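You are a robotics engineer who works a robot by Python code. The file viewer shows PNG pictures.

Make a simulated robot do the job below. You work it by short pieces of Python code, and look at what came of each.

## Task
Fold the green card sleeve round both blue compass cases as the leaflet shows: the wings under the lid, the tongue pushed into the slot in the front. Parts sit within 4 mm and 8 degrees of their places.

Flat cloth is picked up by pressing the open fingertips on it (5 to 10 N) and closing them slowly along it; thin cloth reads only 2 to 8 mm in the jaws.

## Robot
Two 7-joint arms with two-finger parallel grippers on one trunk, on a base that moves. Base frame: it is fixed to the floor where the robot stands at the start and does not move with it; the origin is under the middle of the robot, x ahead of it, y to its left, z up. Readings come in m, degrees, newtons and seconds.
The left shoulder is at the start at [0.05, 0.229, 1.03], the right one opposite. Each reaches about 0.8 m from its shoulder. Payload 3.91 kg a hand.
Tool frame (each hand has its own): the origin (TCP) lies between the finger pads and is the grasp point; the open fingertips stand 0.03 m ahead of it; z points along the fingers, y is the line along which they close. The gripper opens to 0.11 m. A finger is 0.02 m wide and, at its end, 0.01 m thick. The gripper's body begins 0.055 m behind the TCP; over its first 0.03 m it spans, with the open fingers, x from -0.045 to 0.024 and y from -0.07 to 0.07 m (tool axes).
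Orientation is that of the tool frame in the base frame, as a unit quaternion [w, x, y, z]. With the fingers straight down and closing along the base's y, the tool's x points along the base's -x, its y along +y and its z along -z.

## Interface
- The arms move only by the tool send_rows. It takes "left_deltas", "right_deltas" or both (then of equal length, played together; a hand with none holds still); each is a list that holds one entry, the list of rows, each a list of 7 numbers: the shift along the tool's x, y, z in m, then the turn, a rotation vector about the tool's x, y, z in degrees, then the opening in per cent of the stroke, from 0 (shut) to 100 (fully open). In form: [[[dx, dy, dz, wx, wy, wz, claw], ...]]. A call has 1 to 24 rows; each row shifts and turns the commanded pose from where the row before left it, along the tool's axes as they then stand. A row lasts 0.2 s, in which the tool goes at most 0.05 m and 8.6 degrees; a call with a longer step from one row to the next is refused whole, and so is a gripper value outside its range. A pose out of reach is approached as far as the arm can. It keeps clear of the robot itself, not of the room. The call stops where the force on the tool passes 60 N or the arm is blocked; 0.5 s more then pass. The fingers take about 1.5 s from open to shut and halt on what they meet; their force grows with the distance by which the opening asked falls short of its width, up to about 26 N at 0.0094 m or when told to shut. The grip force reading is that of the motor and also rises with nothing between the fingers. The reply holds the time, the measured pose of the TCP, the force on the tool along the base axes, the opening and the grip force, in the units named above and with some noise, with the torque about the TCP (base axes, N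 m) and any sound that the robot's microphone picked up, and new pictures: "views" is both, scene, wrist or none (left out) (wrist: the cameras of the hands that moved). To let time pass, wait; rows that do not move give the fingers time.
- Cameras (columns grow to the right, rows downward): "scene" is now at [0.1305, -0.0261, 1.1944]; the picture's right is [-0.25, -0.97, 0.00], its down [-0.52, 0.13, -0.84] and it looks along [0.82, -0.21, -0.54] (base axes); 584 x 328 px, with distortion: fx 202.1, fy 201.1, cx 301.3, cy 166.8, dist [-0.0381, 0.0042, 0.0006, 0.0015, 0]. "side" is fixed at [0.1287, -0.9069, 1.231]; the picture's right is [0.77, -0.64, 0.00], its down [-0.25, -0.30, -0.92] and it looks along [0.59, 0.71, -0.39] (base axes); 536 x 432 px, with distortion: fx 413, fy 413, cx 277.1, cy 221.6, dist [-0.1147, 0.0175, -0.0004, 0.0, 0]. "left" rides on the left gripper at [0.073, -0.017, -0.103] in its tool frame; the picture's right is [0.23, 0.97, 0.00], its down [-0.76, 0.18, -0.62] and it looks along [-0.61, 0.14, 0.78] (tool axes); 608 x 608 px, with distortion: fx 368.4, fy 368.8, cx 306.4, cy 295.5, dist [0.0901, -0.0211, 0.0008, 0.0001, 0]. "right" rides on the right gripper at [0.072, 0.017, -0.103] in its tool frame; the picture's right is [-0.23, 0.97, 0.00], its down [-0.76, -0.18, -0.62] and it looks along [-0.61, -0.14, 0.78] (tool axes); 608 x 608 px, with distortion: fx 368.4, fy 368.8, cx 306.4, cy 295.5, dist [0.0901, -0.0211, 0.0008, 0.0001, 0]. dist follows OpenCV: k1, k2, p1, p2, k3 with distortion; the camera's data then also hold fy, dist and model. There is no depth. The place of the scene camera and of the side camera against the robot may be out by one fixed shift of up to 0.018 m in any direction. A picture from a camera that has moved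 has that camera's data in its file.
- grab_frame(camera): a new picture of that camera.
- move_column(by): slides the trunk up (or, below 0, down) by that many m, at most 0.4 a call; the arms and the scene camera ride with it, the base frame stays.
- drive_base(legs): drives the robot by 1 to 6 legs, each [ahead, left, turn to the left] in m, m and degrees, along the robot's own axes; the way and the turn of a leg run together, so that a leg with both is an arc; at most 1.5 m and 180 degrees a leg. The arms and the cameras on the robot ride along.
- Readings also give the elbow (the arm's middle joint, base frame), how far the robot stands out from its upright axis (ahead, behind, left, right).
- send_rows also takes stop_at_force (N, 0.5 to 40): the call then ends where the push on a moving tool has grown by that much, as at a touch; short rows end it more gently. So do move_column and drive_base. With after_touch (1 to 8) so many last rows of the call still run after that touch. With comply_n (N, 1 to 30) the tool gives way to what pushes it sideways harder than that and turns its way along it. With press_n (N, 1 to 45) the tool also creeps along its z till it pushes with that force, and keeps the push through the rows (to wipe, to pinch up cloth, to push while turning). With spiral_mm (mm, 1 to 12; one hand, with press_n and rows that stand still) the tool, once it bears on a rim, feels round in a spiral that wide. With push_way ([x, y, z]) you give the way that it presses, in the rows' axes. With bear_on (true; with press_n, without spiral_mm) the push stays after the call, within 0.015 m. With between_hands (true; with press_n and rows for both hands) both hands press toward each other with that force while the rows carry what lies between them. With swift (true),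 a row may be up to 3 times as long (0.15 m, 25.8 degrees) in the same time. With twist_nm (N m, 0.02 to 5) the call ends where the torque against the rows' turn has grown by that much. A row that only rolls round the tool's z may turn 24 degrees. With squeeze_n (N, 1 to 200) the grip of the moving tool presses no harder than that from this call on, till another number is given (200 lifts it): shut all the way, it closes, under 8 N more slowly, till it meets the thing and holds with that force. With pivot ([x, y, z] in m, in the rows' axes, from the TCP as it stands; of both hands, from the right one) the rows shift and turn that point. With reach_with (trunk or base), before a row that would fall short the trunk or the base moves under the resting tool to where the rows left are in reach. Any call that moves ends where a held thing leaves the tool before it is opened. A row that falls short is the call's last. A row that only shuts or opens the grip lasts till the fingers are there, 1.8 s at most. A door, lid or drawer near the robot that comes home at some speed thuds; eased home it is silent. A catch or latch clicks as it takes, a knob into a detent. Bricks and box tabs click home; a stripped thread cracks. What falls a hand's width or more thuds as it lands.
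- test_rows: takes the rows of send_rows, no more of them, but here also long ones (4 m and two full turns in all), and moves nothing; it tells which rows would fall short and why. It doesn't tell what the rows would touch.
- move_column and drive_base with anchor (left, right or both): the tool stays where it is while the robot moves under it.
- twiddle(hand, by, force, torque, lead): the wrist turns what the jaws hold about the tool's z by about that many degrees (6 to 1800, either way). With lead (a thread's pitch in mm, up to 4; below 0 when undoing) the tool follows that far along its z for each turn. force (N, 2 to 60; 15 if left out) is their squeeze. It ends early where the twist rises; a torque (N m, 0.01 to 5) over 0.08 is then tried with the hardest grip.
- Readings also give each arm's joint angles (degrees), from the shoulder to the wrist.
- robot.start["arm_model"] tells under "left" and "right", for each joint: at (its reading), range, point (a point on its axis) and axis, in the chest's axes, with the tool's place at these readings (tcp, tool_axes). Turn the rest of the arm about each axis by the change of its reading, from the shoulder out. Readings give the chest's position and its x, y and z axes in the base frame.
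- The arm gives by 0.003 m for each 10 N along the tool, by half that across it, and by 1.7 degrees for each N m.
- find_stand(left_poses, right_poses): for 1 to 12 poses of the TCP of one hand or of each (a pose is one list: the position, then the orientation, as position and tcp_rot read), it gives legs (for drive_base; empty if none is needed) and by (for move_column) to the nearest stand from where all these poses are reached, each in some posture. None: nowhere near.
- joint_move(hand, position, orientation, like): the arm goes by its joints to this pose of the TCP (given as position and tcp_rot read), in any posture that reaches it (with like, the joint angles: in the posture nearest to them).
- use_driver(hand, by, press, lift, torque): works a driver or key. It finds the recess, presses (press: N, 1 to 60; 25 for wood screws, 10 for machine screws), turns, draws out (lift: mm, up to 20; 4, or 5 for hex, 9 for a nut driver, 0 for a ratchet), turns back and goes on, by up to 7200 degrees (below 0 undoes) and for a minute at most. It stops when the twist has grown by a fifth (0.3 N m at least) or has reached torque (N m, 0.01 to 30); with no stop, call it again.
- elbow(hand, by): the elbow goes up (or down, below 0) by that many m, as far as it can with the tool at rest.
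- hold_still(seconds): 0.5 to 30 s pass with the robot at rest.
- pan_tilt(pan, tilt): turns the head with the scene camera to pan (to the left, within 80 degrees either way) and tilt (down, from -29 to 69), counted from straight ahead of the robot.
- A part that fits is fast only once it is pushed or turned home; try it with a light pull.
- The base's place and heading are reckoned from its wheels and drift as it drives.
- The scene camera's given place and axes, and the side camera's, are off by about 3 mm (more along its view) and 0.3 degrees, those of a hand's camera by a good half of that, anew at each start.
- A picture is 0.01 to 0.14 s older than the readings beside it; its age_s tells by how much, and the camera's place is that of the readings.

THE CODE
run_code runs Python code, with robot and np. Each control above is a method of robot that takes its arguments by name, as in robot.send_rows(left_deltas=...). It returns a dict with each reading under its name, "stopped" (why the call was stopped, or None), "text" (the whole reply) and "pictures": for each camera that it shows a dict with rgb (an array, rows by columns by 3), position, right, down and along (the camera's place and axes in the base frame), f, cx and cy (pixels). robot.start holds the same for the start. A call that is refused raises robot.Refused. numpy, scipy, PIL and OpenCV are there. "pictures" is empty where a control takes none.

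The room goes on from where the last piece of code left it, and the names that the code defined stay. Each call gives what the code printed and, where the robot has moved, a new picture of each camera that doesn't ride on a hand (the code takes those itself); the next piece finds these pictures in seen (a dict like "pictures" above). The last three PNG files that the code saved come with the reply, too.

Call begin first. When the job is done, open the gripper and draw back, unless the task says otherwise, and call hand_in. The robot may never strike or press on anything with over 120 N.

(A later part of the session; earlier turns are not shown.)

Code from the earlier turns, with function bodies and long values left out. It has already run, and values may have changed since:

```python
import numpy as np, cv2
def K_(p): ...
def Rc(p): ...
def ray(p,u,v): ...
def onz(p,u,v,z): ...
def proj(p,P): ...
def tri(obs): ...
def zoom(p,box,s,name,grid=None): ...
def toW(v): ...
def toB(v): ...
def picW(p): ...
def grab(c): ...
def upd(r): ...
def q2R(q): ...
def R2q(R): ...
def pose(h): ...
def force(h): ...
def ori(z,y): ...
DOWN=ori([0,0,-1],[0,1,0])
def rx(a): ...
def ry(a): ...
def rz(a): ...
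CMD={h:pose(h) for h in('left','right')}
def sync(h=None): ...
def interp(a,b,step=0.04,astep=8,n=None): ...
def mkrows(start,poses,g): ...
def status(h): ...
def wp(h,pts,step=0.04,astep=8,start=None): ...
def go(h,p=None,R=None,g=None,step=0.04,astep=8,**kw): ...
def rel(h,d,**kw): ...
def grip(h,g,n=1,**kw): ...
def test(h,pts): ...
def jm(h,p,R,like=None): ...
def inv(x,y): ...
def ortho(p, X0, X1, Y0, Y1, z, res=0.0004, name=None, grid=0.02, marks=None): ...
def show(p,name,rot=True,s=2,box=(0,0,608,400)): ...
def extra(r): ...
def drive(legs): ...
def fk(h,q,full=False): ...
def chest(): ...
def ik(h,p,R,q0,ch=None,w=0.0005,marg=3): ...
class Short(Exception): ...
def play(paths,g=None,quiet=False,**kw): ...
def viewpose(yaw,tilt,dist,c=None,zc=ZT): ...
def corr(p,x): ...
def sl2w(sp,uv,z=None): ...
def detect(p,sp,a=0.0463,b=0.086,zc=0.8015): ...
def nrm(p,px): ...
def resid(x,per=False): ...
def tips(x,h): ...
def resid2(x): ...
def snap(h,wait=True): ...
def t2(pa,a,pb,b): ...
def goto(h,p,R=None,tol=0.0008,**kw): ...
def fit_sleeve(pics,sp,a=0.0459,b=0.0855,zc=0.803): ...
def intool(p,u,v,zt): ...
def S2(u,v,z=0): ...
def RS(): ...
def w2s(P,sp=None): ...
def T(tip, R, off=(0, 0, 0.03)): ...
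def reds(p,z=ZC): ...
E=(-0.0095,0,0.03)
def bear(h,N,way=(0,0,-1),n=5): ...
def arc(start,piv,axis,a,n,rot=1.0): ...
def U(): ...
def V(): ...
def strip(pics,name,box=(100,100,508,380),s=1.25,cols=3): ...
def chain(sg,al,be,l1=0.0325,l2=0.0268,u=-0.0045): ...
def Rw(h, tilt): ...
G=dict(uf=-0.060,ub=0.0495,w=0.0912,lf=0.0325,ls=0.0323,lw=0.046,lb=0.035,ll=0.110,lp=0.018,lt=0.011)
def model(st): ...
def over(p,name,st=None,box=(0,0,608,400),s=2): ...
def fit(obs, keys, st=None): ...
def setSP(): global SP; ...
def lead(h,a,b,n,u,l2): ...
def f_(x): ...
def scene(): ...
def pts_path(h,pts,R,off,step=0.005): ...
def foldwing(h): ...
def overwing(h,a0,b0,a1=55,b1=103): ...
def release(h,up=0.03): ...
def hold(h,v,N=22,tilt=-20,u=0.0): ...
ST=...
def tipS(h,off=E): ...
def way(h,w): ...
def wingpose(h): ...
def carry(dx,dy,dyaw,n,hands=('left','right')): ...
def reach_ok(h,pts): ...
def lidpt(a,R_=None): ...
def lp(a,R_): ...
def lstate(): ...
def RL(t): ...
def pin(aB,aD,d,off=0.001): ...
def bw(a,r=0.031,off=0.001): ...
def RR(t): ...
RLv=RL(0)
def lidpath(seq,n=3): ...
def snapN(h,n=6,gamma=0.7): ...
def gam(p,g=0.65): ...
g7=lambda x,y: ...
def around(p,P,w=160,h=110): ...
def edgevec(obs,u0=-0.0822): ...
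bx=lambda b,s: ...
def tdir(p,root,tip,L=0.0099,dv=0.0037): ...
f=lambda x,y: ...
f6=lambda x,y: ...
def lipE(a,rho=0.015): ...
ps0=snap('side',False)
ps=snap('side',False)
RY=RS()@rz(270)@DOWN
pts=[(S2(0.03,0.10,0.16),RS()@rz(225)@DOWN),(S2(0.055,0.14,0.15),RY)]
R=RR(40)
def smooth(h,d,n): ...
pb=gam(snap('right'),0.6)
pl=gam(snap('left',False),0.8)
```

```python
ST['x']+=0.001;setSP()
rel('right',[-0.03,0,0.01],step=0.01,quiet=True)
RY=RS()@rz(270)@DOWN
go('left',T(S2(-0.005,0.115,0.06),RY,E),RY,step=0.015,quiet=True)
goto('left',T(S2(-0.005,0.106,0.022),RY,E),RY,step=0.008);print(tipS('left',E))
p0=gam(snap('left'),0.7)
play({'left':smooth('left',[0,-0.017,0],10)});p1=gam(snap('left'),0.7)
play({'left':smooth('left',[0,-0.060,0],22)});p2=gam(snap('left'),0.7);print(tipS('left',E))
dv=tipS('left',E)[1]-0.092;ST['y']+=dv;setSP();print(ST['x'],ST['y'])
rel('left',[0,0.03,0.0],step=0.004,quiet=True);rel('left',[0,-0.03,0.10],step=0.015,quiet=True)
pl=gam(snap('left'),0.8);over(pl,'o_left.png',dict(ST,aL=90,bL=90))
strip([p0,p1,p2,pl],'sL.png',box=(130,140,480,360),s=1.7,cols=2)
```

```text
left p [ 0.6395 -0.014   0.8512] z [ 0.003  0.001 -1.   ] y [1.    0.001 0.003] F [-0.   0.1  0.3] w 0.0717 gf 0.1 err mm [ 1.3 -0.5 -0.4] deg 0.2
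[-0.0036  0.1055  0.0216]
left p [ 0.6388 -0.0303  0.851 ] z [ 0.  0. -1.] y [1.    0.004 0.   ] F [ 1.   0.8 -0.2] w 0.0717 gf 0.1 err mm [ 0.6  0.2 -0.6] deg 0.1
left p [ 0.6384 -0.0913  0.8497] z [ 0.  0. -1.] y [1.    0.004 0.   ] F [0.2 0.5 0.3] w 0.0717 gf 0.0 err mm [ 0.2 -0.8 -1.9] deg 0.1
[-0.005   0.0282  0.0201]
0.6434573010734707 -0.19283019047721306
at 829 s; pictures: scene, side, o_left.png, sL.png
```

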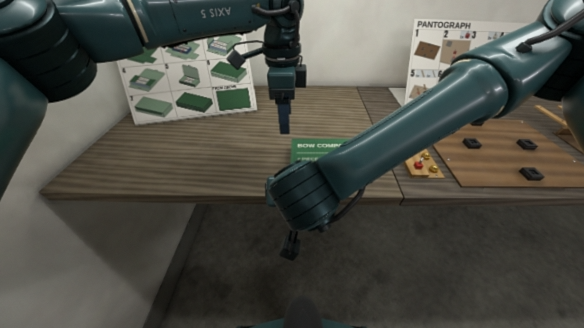

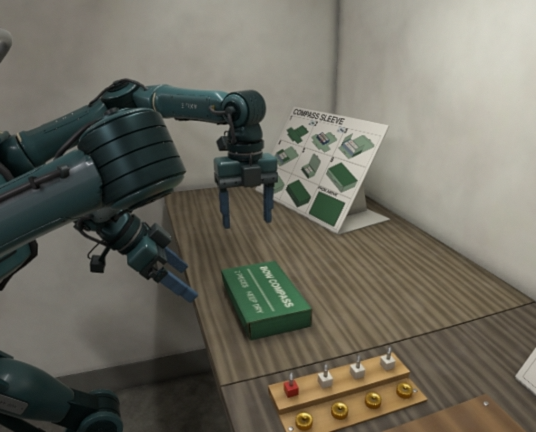

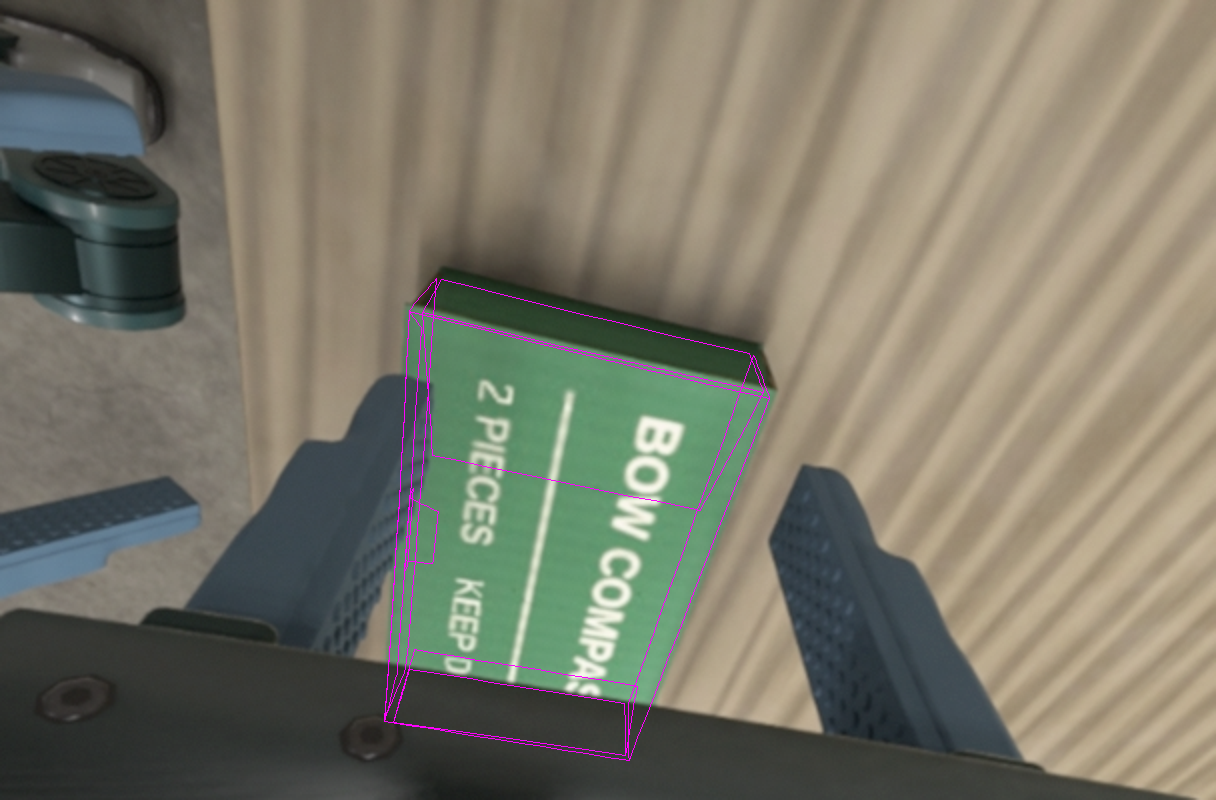

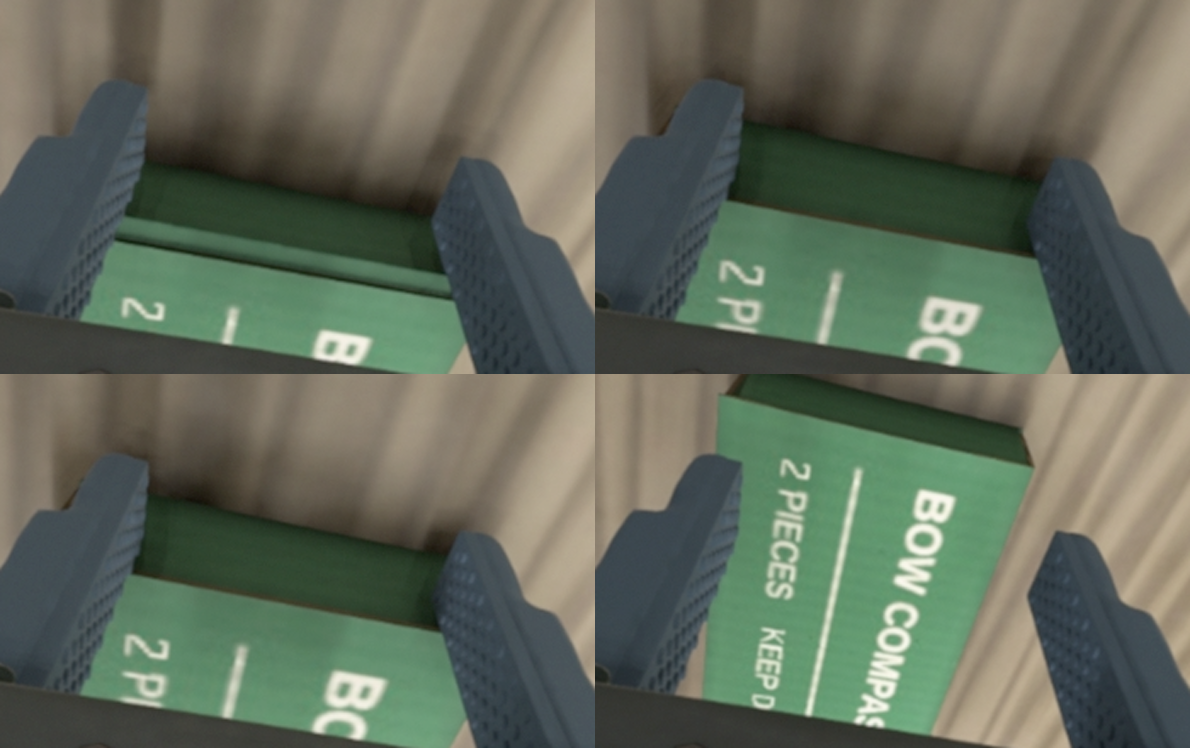

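```python
ST.update(y=-0.191,x=0.6445,aL=90,bL=90);setSP()
Rv=Rw('left',-42)
pts=[(T(S2(-0.02,0.13,0.10),Rw('left',-20),E),Rw('left',-20)),(T(S2(-0.04,0.125,0.05),Rv,E),Rv)]
if reach_ok('left',pts): play({'left':wp('left',pts,step=0.015,astep=6)},g={'left':100})
pl=gam(snapN('left',3,1),0.55);b=around(pl,S2(-0.005,0.091,0.018),300,150);print(b)
over(pl,'o_left.png',ST,b,4);zoom(pl,b,4,'z1.png')
```

```text
every row is in reach
left p [ 0.6046 -0.0405  0.8646] z [ 0.008 -0.67  -0.742] y [1.    0.007 0.004] F [0.2 0.4 1.1] w 0.11 gf 0.0 err mm [ 0.5 -1.6 -0.9] deg 0.4
spread mm [0. 0. 0.] deg [0. 0. 0.]
(211, 152, 511, 302)
at 831 s; pictures: scene, side, o_left.png, z1.png
```

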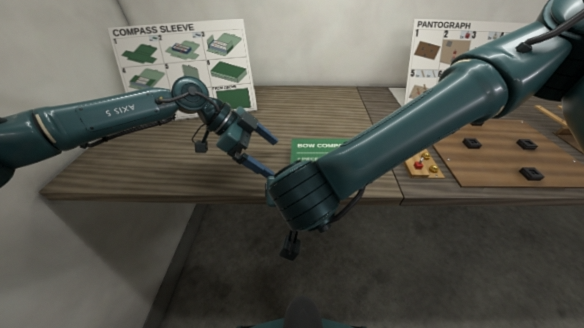

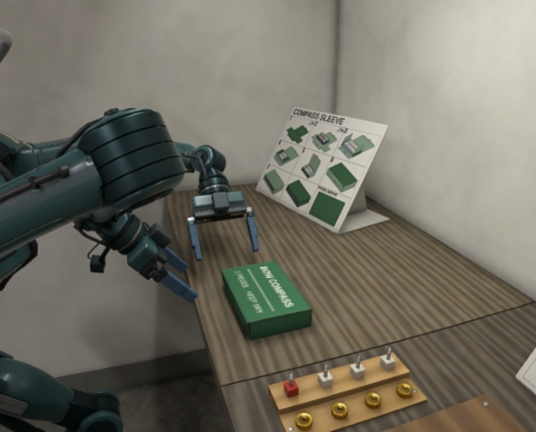

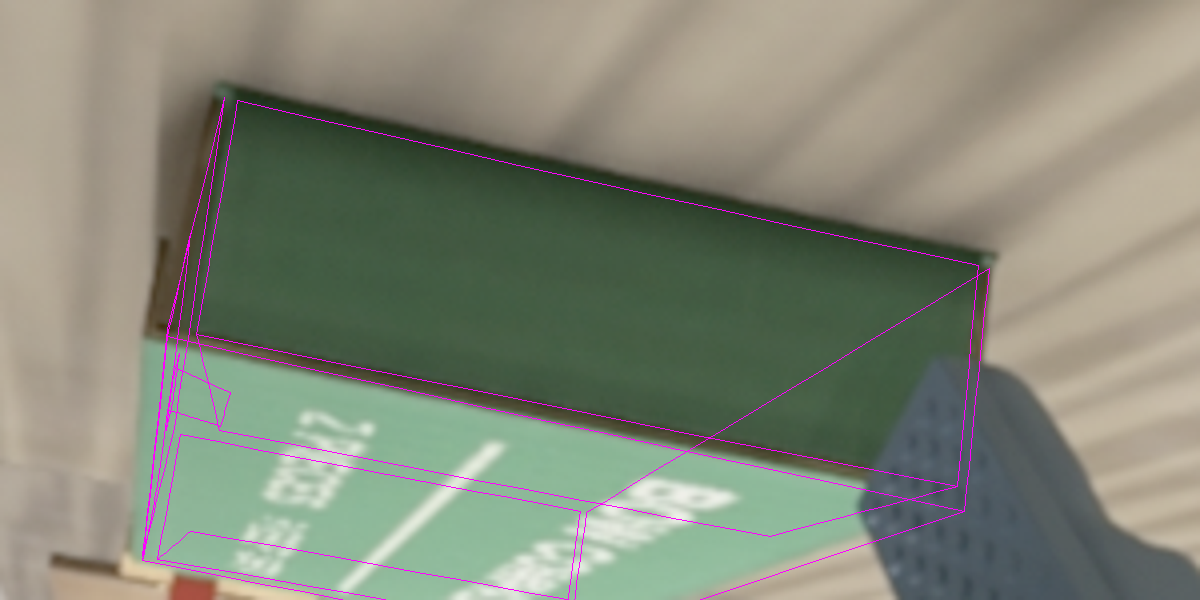

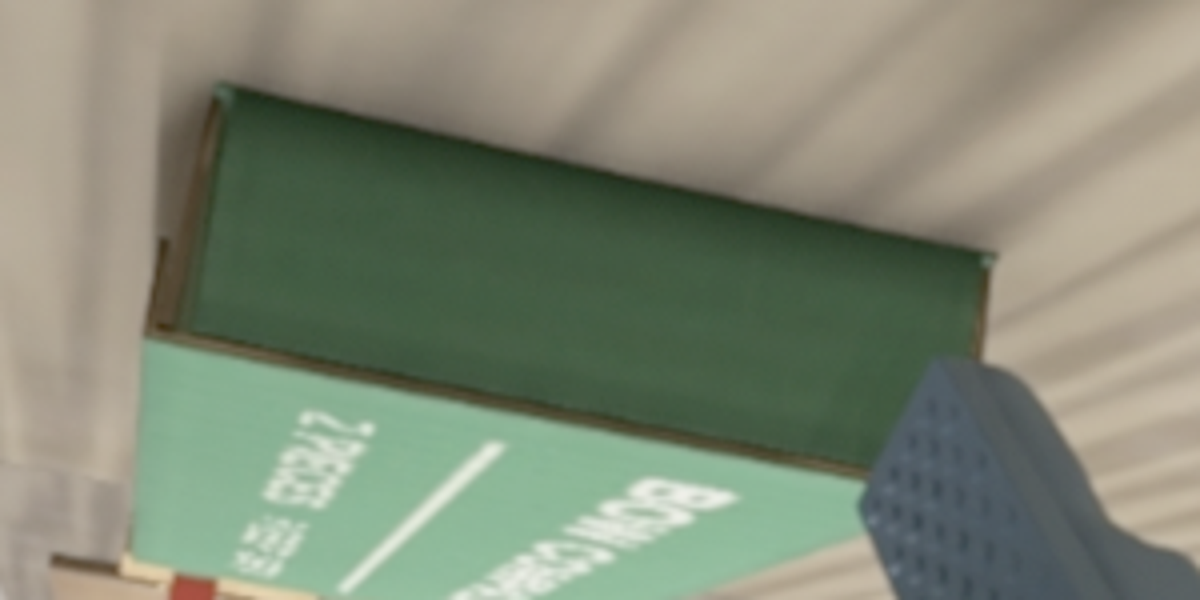

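```python
o=(b[0],b[1]);G['ll']=0.112
st=fit([(pl,'B2l',149,332,4,o),(pl,'B3l',163,240,4,o),(pl,'F0l',219,96,4,o),(pl,'F1l',171,326,4,o),(pl,'B0l',989,266,4,o),(pl,'B2r',133,553,4,o)],['x','y','yaw','aF','aB','aD','aP'])
print(st['aB']+st['aD'],st['aB']+st['aD']+st['aP']);over(pl,'o_left.png',st,b,4)
play({'left':wp('left',[(T(S2(-0.02,0.15,0.12),Rw('left',-20),E),Rw('left',-20)),(np.array([0.56,0.12,1.0]),RY)],step=0.025,astep=6)})
ST.update({k:st[k] for k in('x','y','yaw','aF','aB','aD','aP')});setSP()
R=RR(35)
pts=[(T(S2(-0.10,-0.02,0.06),R,E),R),(T(S2(-0.085,-0.10,0.06),R,E),R)]
if reach_ok('right',pts): play({'right':wp('right',pts,step=0.02,astep=6)},g={'right':100})
pb=gam(snapN('right',3,1),0.55);b=around(pb,S2(-0.03,-0.091,0.03),200,160);print(b);over(pb,'o_right.png',ST,b,5);zoom(pb,b,5,'z1.png')
```

```text
{'x': 0.6439, 'y': -0.1905, 'yaw': 0.1, 'aF': 88.2, 'aB': 91.8, 'aD': 88.9, 'aP': 87.0} res [-0.3  1.1  0.4 -2.3  0.3 -0.2 -0.2  0.8 -0.3  0.1 -0.1  2. ]
180.74436308323612 267.7870721814477
left p [0.5603 0.12   0.9987] z [ 0.002 -0.004 -1.   ] y [1.    0.007 0.002] F [-0.1 -0.3 -0.4] w 0.11 gf 0.1 err mm [ 0.3  0.  -1.3] deg 0.4
every row is in reach
right p [ 0.534  -0.2906  0.8779] z [ 0.575  0.004 -0.818] y [-0.009  1.    -0.002] F [ 0.3 -1.   0.7] w 0.1099 gf 0.0 err mm [-0.2  0.2 -0.8] deg 0.4
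spread mm [0. 0. 0.] deg [0. 0. 0.]
(233, 156, 433, 316)
at 837 s; pictures: scene, side, o_left.png, o_right.png, z1.png
```

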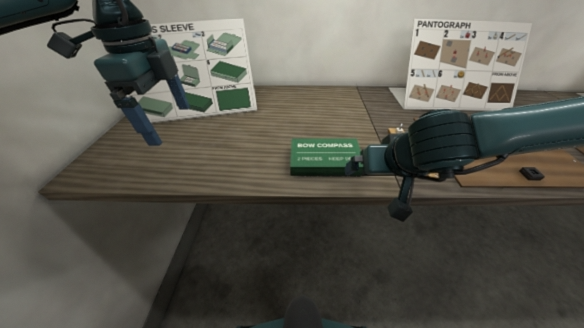

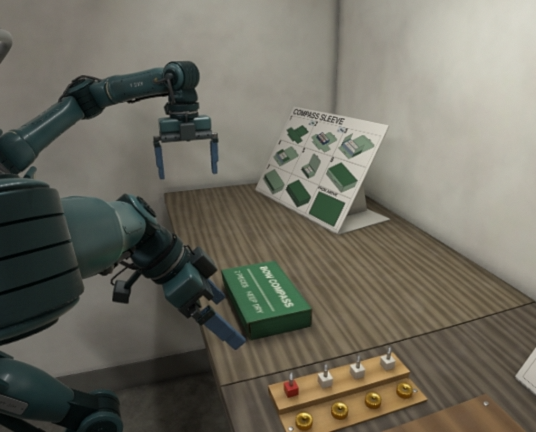

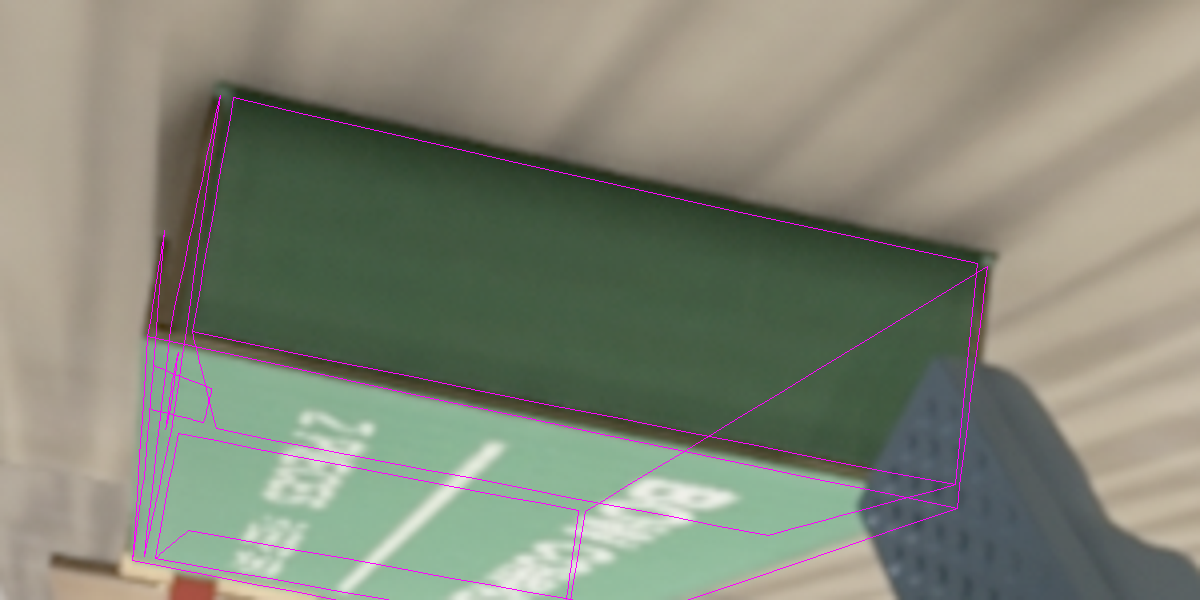

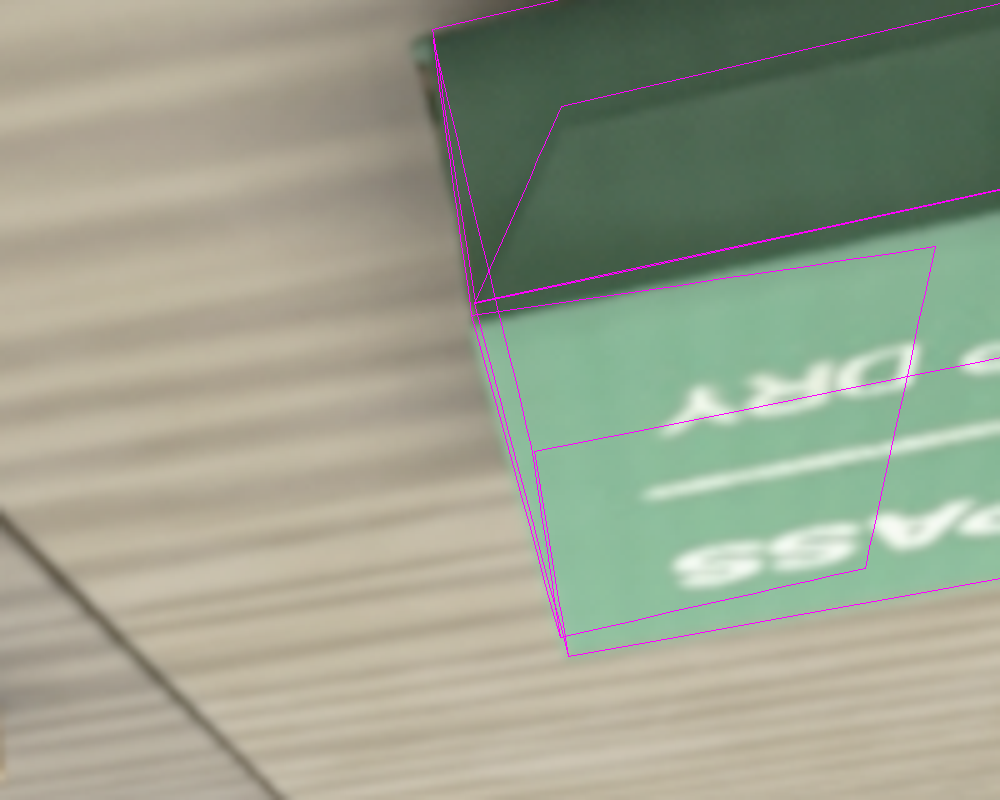

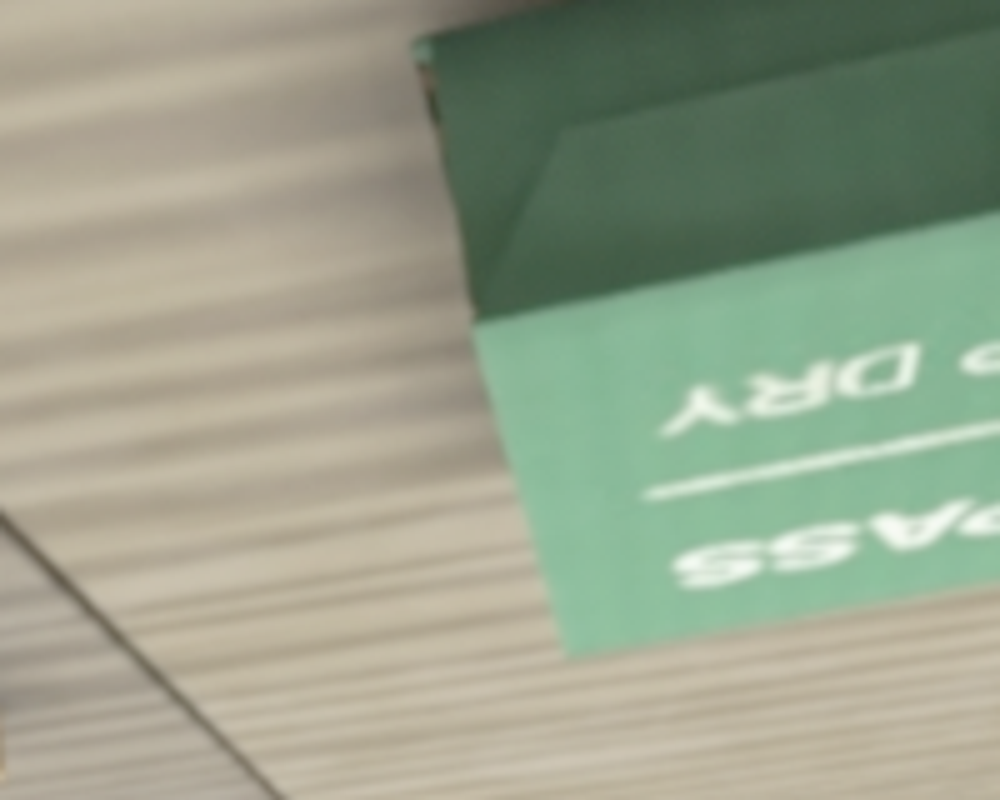

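```python
R=RR(35)
pts=[(T(S2(-0.085,-0.15,0.075),R,E),R)]
grip('right',70,3,quiet=True)
if reach_ok('right',pts): play({'right':wp('right',pts,step=0.02,astep=6)})
pc=gam(snapN('right',3,1),0.5);b=around(pc,S2(-0.02,-0.091,0.02),150,130);print(b);over(pc,'o_right.png',dict(ST,aR=96,bR=84),b,7);zoom(pc,b,7,'z1.png')
ps=snap('side',False);zoom(gam(ps,0.6),(235,295,325,345),12,'z_side.png')
```

```text
every row is in reach
right p [ 0.5348 -0.3409  0.8927] z [ 0.574  0.002 -0.819] y [-0.009  1.    -0.004] F [-0.1 -0.5 -0.1] w 0.0772 gf 0.0 err mm [ 0.5 -0.1 -1. ] deg 0.4
spread mm [0. 0. 0.] deg [0. 0. 0.]
(340, 123, 490, 253)
at 841 s; pictures: scene, side, o_right.png, z1.png, z_side.png
```

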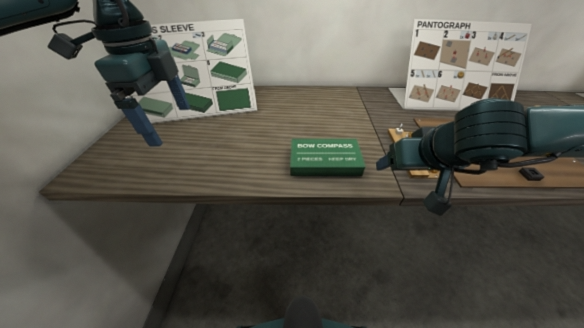

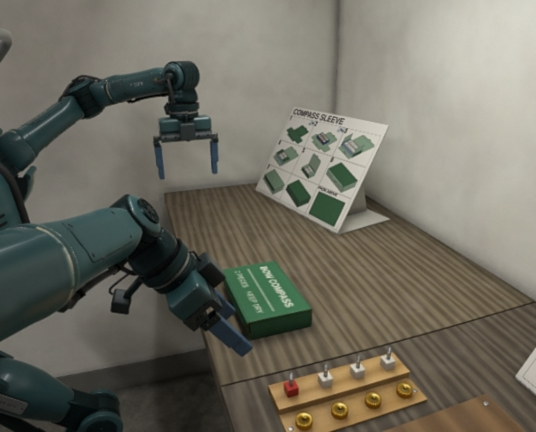

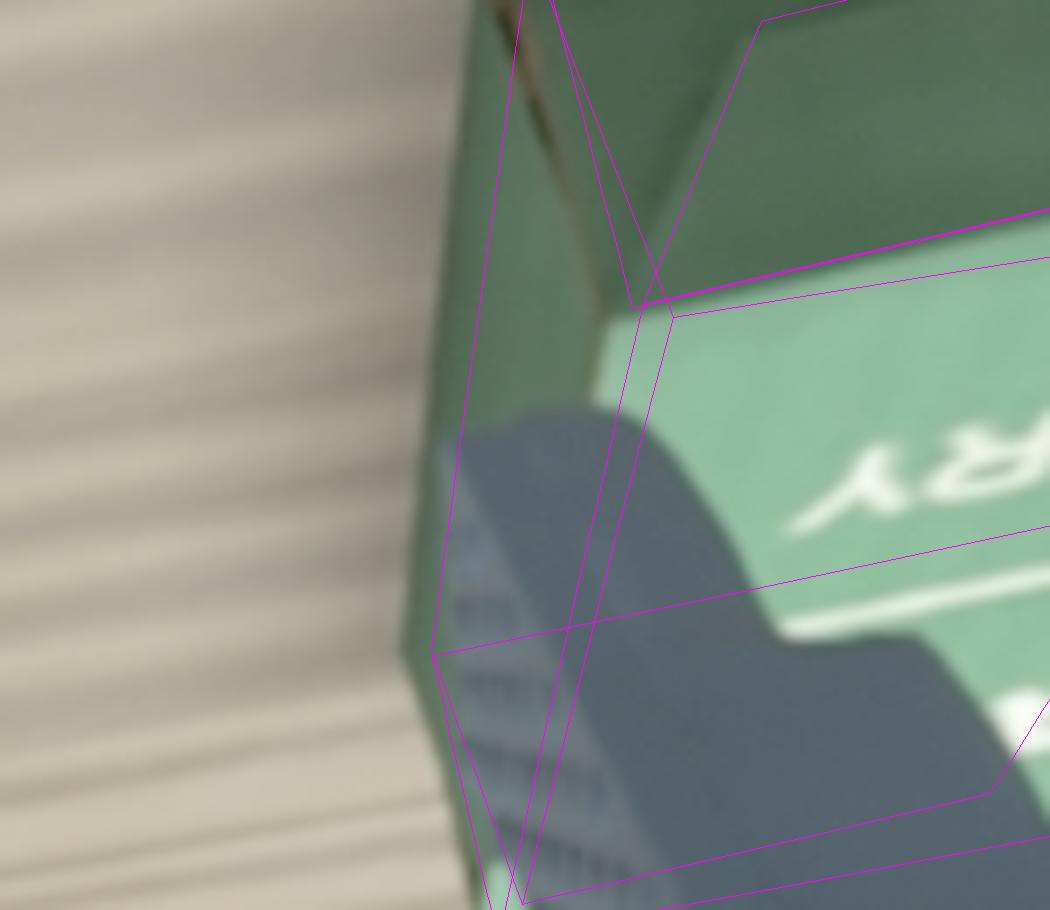

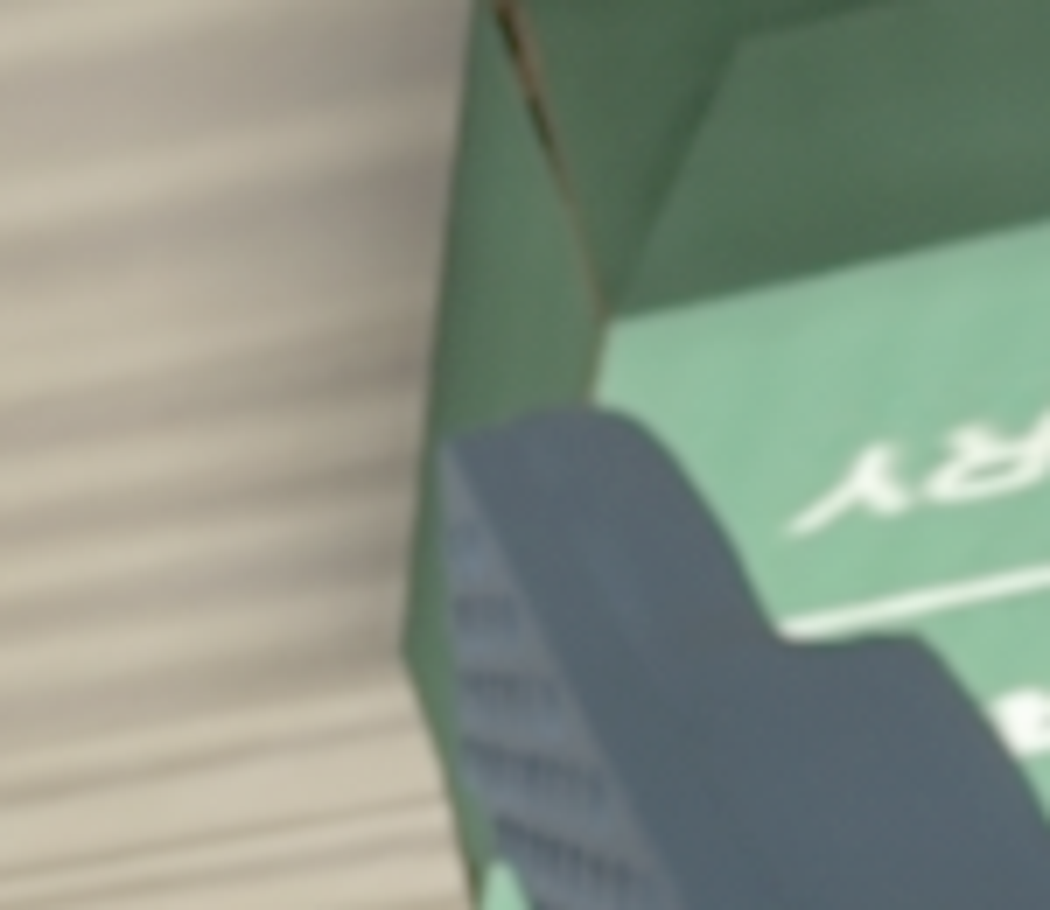

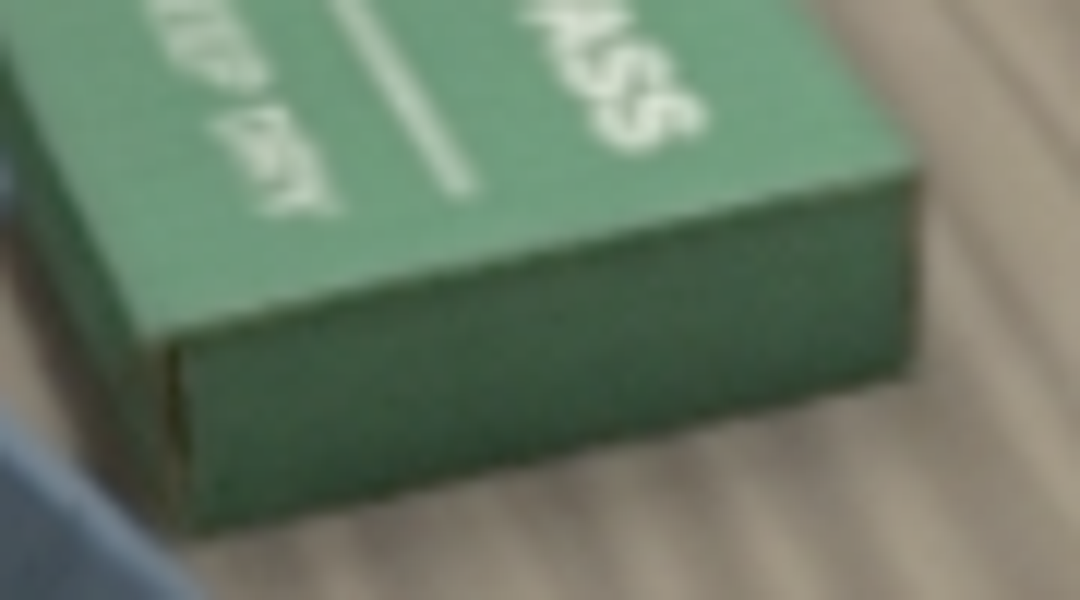

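```python
R=RR(40)
pts=[(T(S2(-0.095,-0.08,0.07),RR(35),E),RR(35)),(T(S2(-0.09,0,0.04),R,E),R),(T(S2(-0.075,0,0.025),R,E),R)]
assert reach_ok('right',pts+[(T(S2(0.096,0,0.025),R,E),R)])
play({'right':wp('right',pts,step=0.015,astep=5)},g={'right':90},quiet=True)
goto('right',T(S2(-0.071,0,0.025),R,E),R,step=0.004);print(tipS('right',E))
play({'right':smooth('right',[0.009,0,0],6)},quiet=True)
play({'right':smooth('right',[0.078,0,0],22)})
play({'right':smooth('right',[0.078,0,0],22)});t=tipS('right',E);print(t)
ST['x']+=t[0]+0.0645;setSP();print(ST['x'],ST['y'])
rel('right',[-0.012,0,0.0],step=0.003,quiet=True);rel('right',[-0.025,0,0.02],step=0.008,g=100)
pb=gam(snapN('right',3,1),0.55);b=around(pb,S2(-0.05,0,0.025),420,200);over(pb,'o_right.png',ST,b,2.8);zoom(pb,b,3,'z1.png')
```

```text
every row is in reach
right p [ 0.5468 -0.192   0.8423] z [ 0.644 -0.003 -0.765] y [ 0.002  1.    -0.001] F [ 0.6  0.3 -0.8] w 0.0991 gf 0.0 err mm [ 0.4 -1.2  0.8] deg 0.3
[-0.0706 -0.0014  0.0259]
right p [ 0.6329 -0.191   0.844 ] z [ 0.645 -0.002 -0.764] y [ 0.002  1.    -0.001] F [-1.3 -0.  -0.1] w 0.0991 gf 0.1 err mm [-0.5 -0.2  2.5] deg 0.3
right p [ 0.7123 -0.1907  0.8424] z [ 0.645 -0.002 -0.764] y [ 0.002  1.    -0.001] F [-0.5  0.8  0.9] w 0.0991 gf 0.0 err mm [1.  0.  0.9] deg 0.3
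[ 0.095  -0.0006  0.026 ]
0.8034190672753125 -0.1904900756846536
right p [ 0.6753 -0.1923  0.8629] z [ 0.637 -0.004 -0.771] y [ 0.002  1.    -0.003] F [-0.3  0.6  0. ] w 0.11 gf 0.0 err mm [ 1.  -1.5  1.4] deg 0.5
spread mm [0. 0. 0.] deg [0. 0. 0.]
at 859 s; pictures: scene, side, o_right.png, z1.png
```

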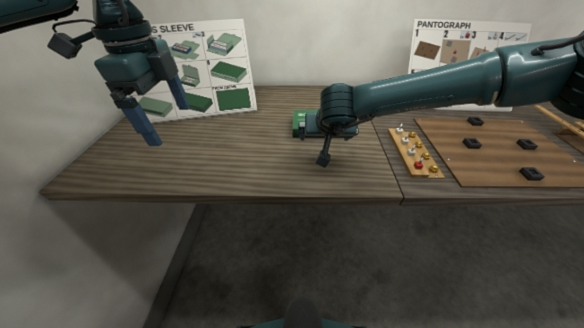

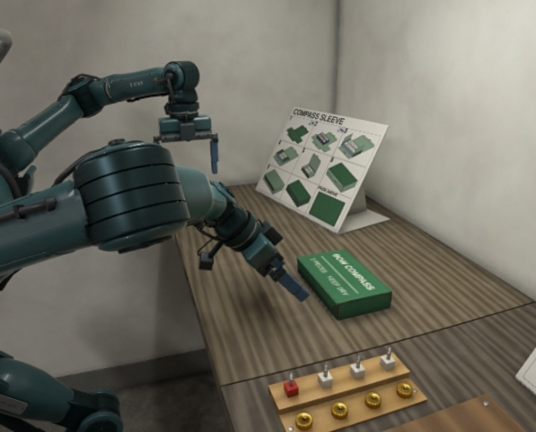

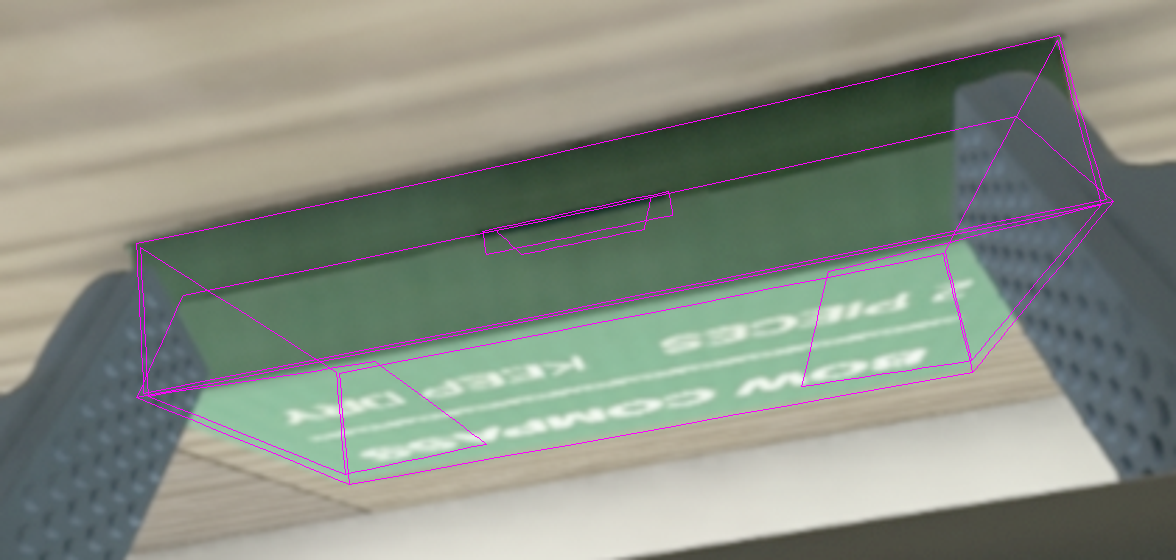

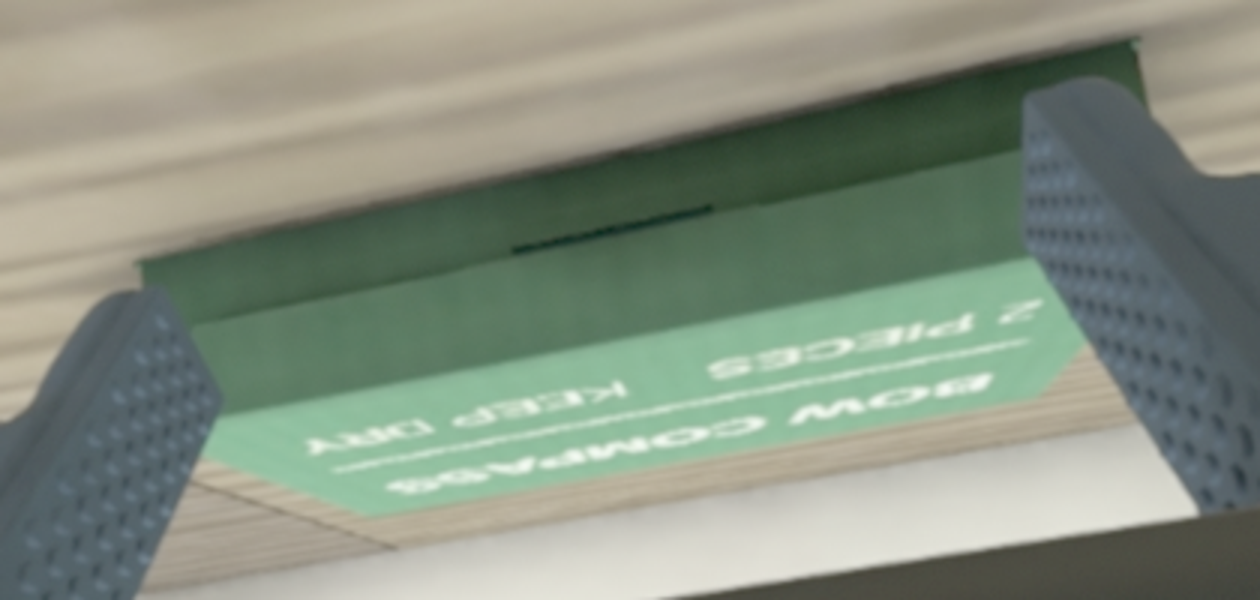

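```python
pa=snap('right');sa=snap('side',False)
r=upd(robot.hold_still(seconds=25));extra(r)
pb=snap('right');sb=snap('side',False)
strip([gam(pa,0.55),gam(pb,0.55)],'cmp.png',box=b,s=2.8,cols=1)
pts=[(np.array([0.60,-0.24,0.96]),RR(25)),(np.array([0.52,-0.33,1.02]),RR(10))]
if reach_ok('right',pts): play({'right':wp('right',pts,step=0.025,astep=6)},g={'right':100})
status('left')
sc=scene();zoom(gam(sc,0.8),(270,85,380,155),9,'z_scene.png');ps=snap('side',False);zoom(gam(ps,0.7),(280,235,410,330),8,'z_side.png')
```

```text
every row is in reach
right p [ 0.5204 -0.3304  1.0215] z [ 0.172 -0.001 -0.985] y [-0.003  1.    -0.001] F [-0.5 -0.4  1.3] w 0.11 gf 0.0 err mm [ 0.4 -0.4  1.5] deg 0.1
left p [0.5594 0.1194 1.    ] z [ 0.001 -0.003 -1.   ] y [1.    0.007 0.   ] F [ 0.6  0.4 -0.3] w 0.11 gf 0.0 err mm [-0.6 -0.6  0. ] deg 0.3
at 888 s; pictures: scene, side, cmp.png, z_scene.png, z_side.png
```

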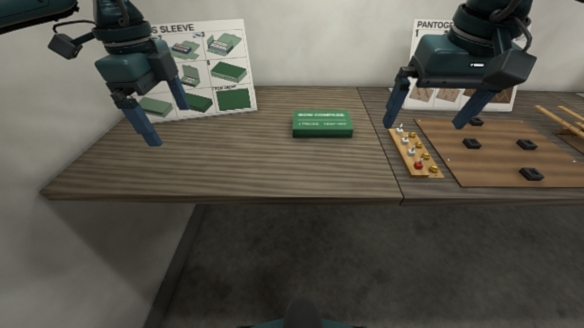

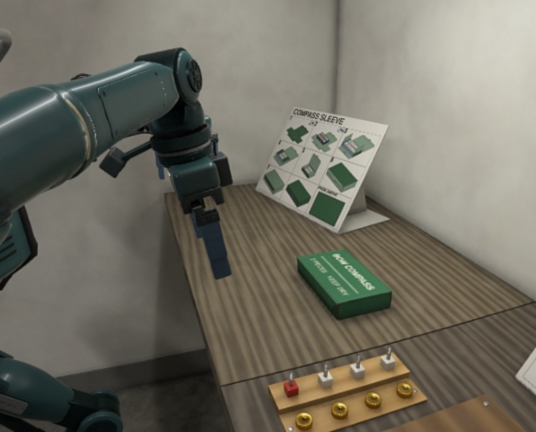

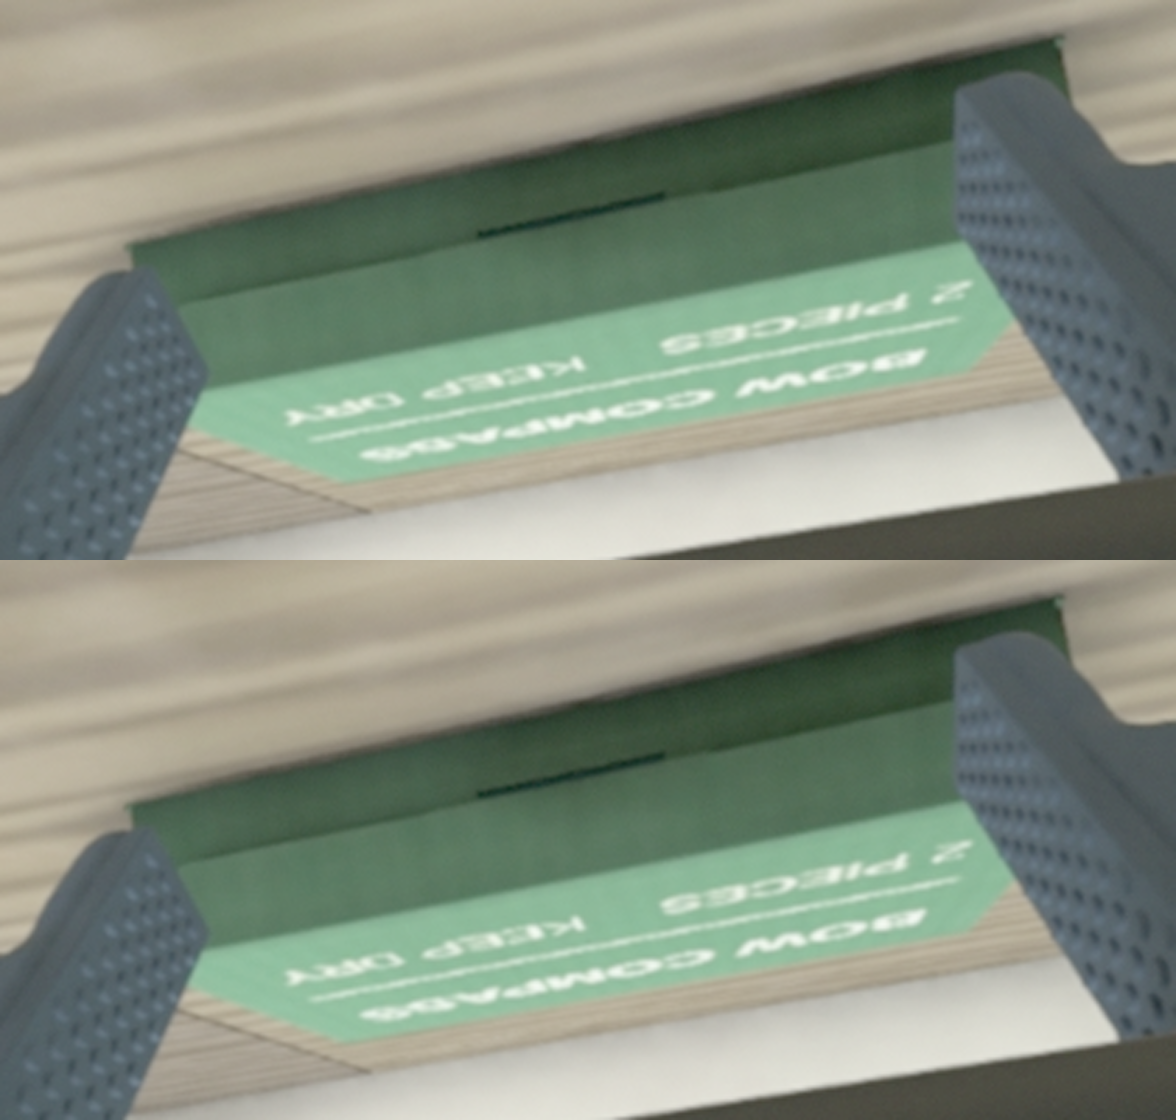

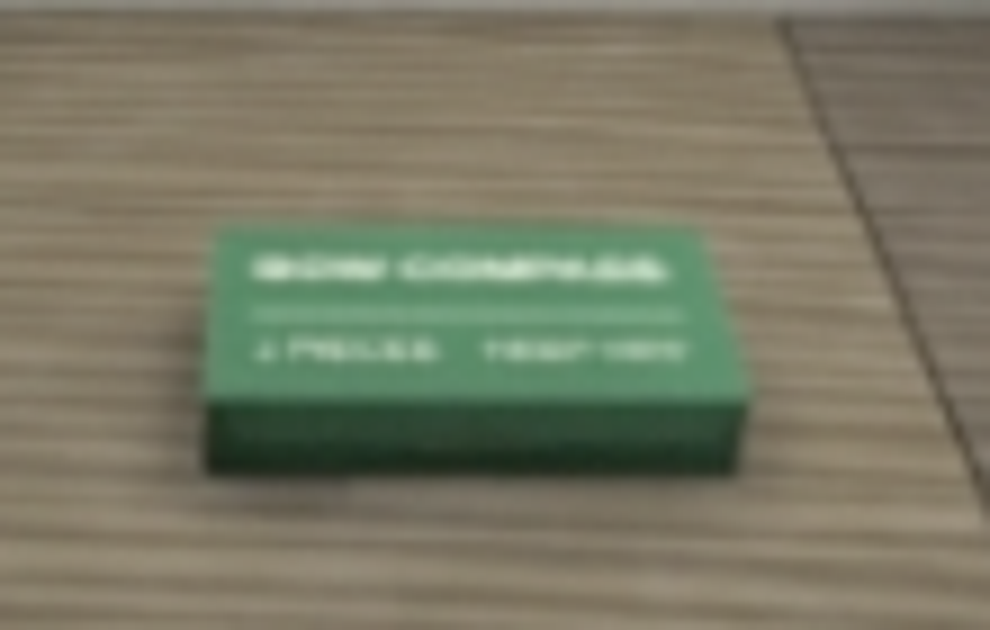

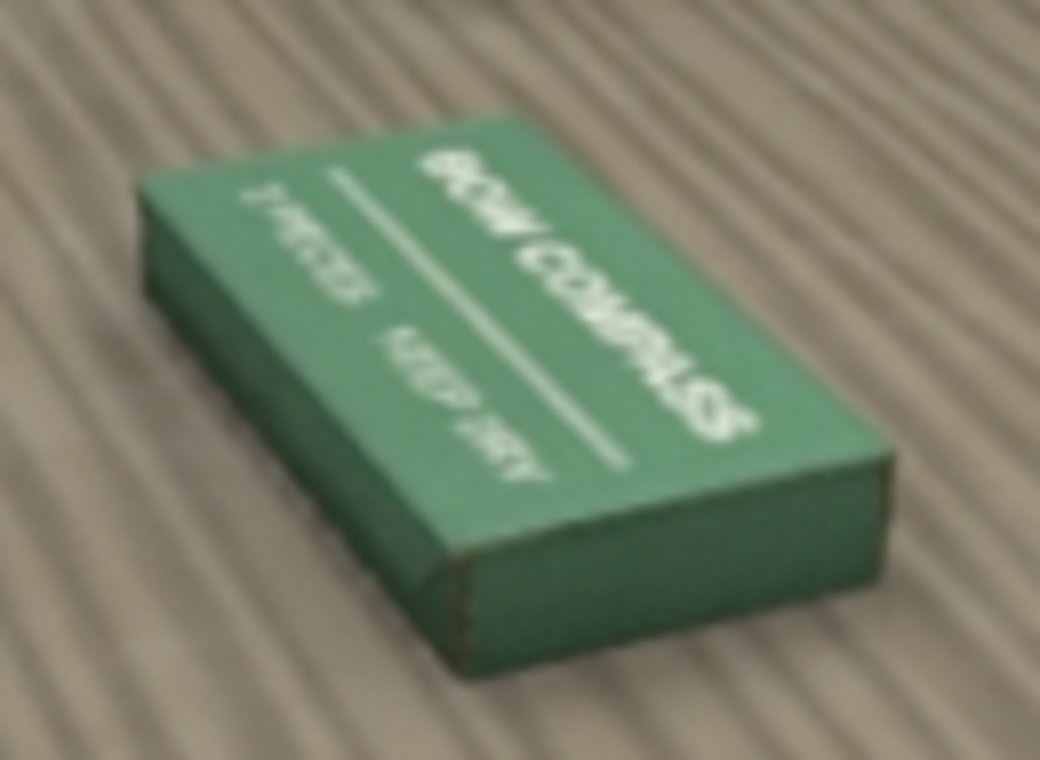

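Request:
hand_in()

```text
Handed in.
```

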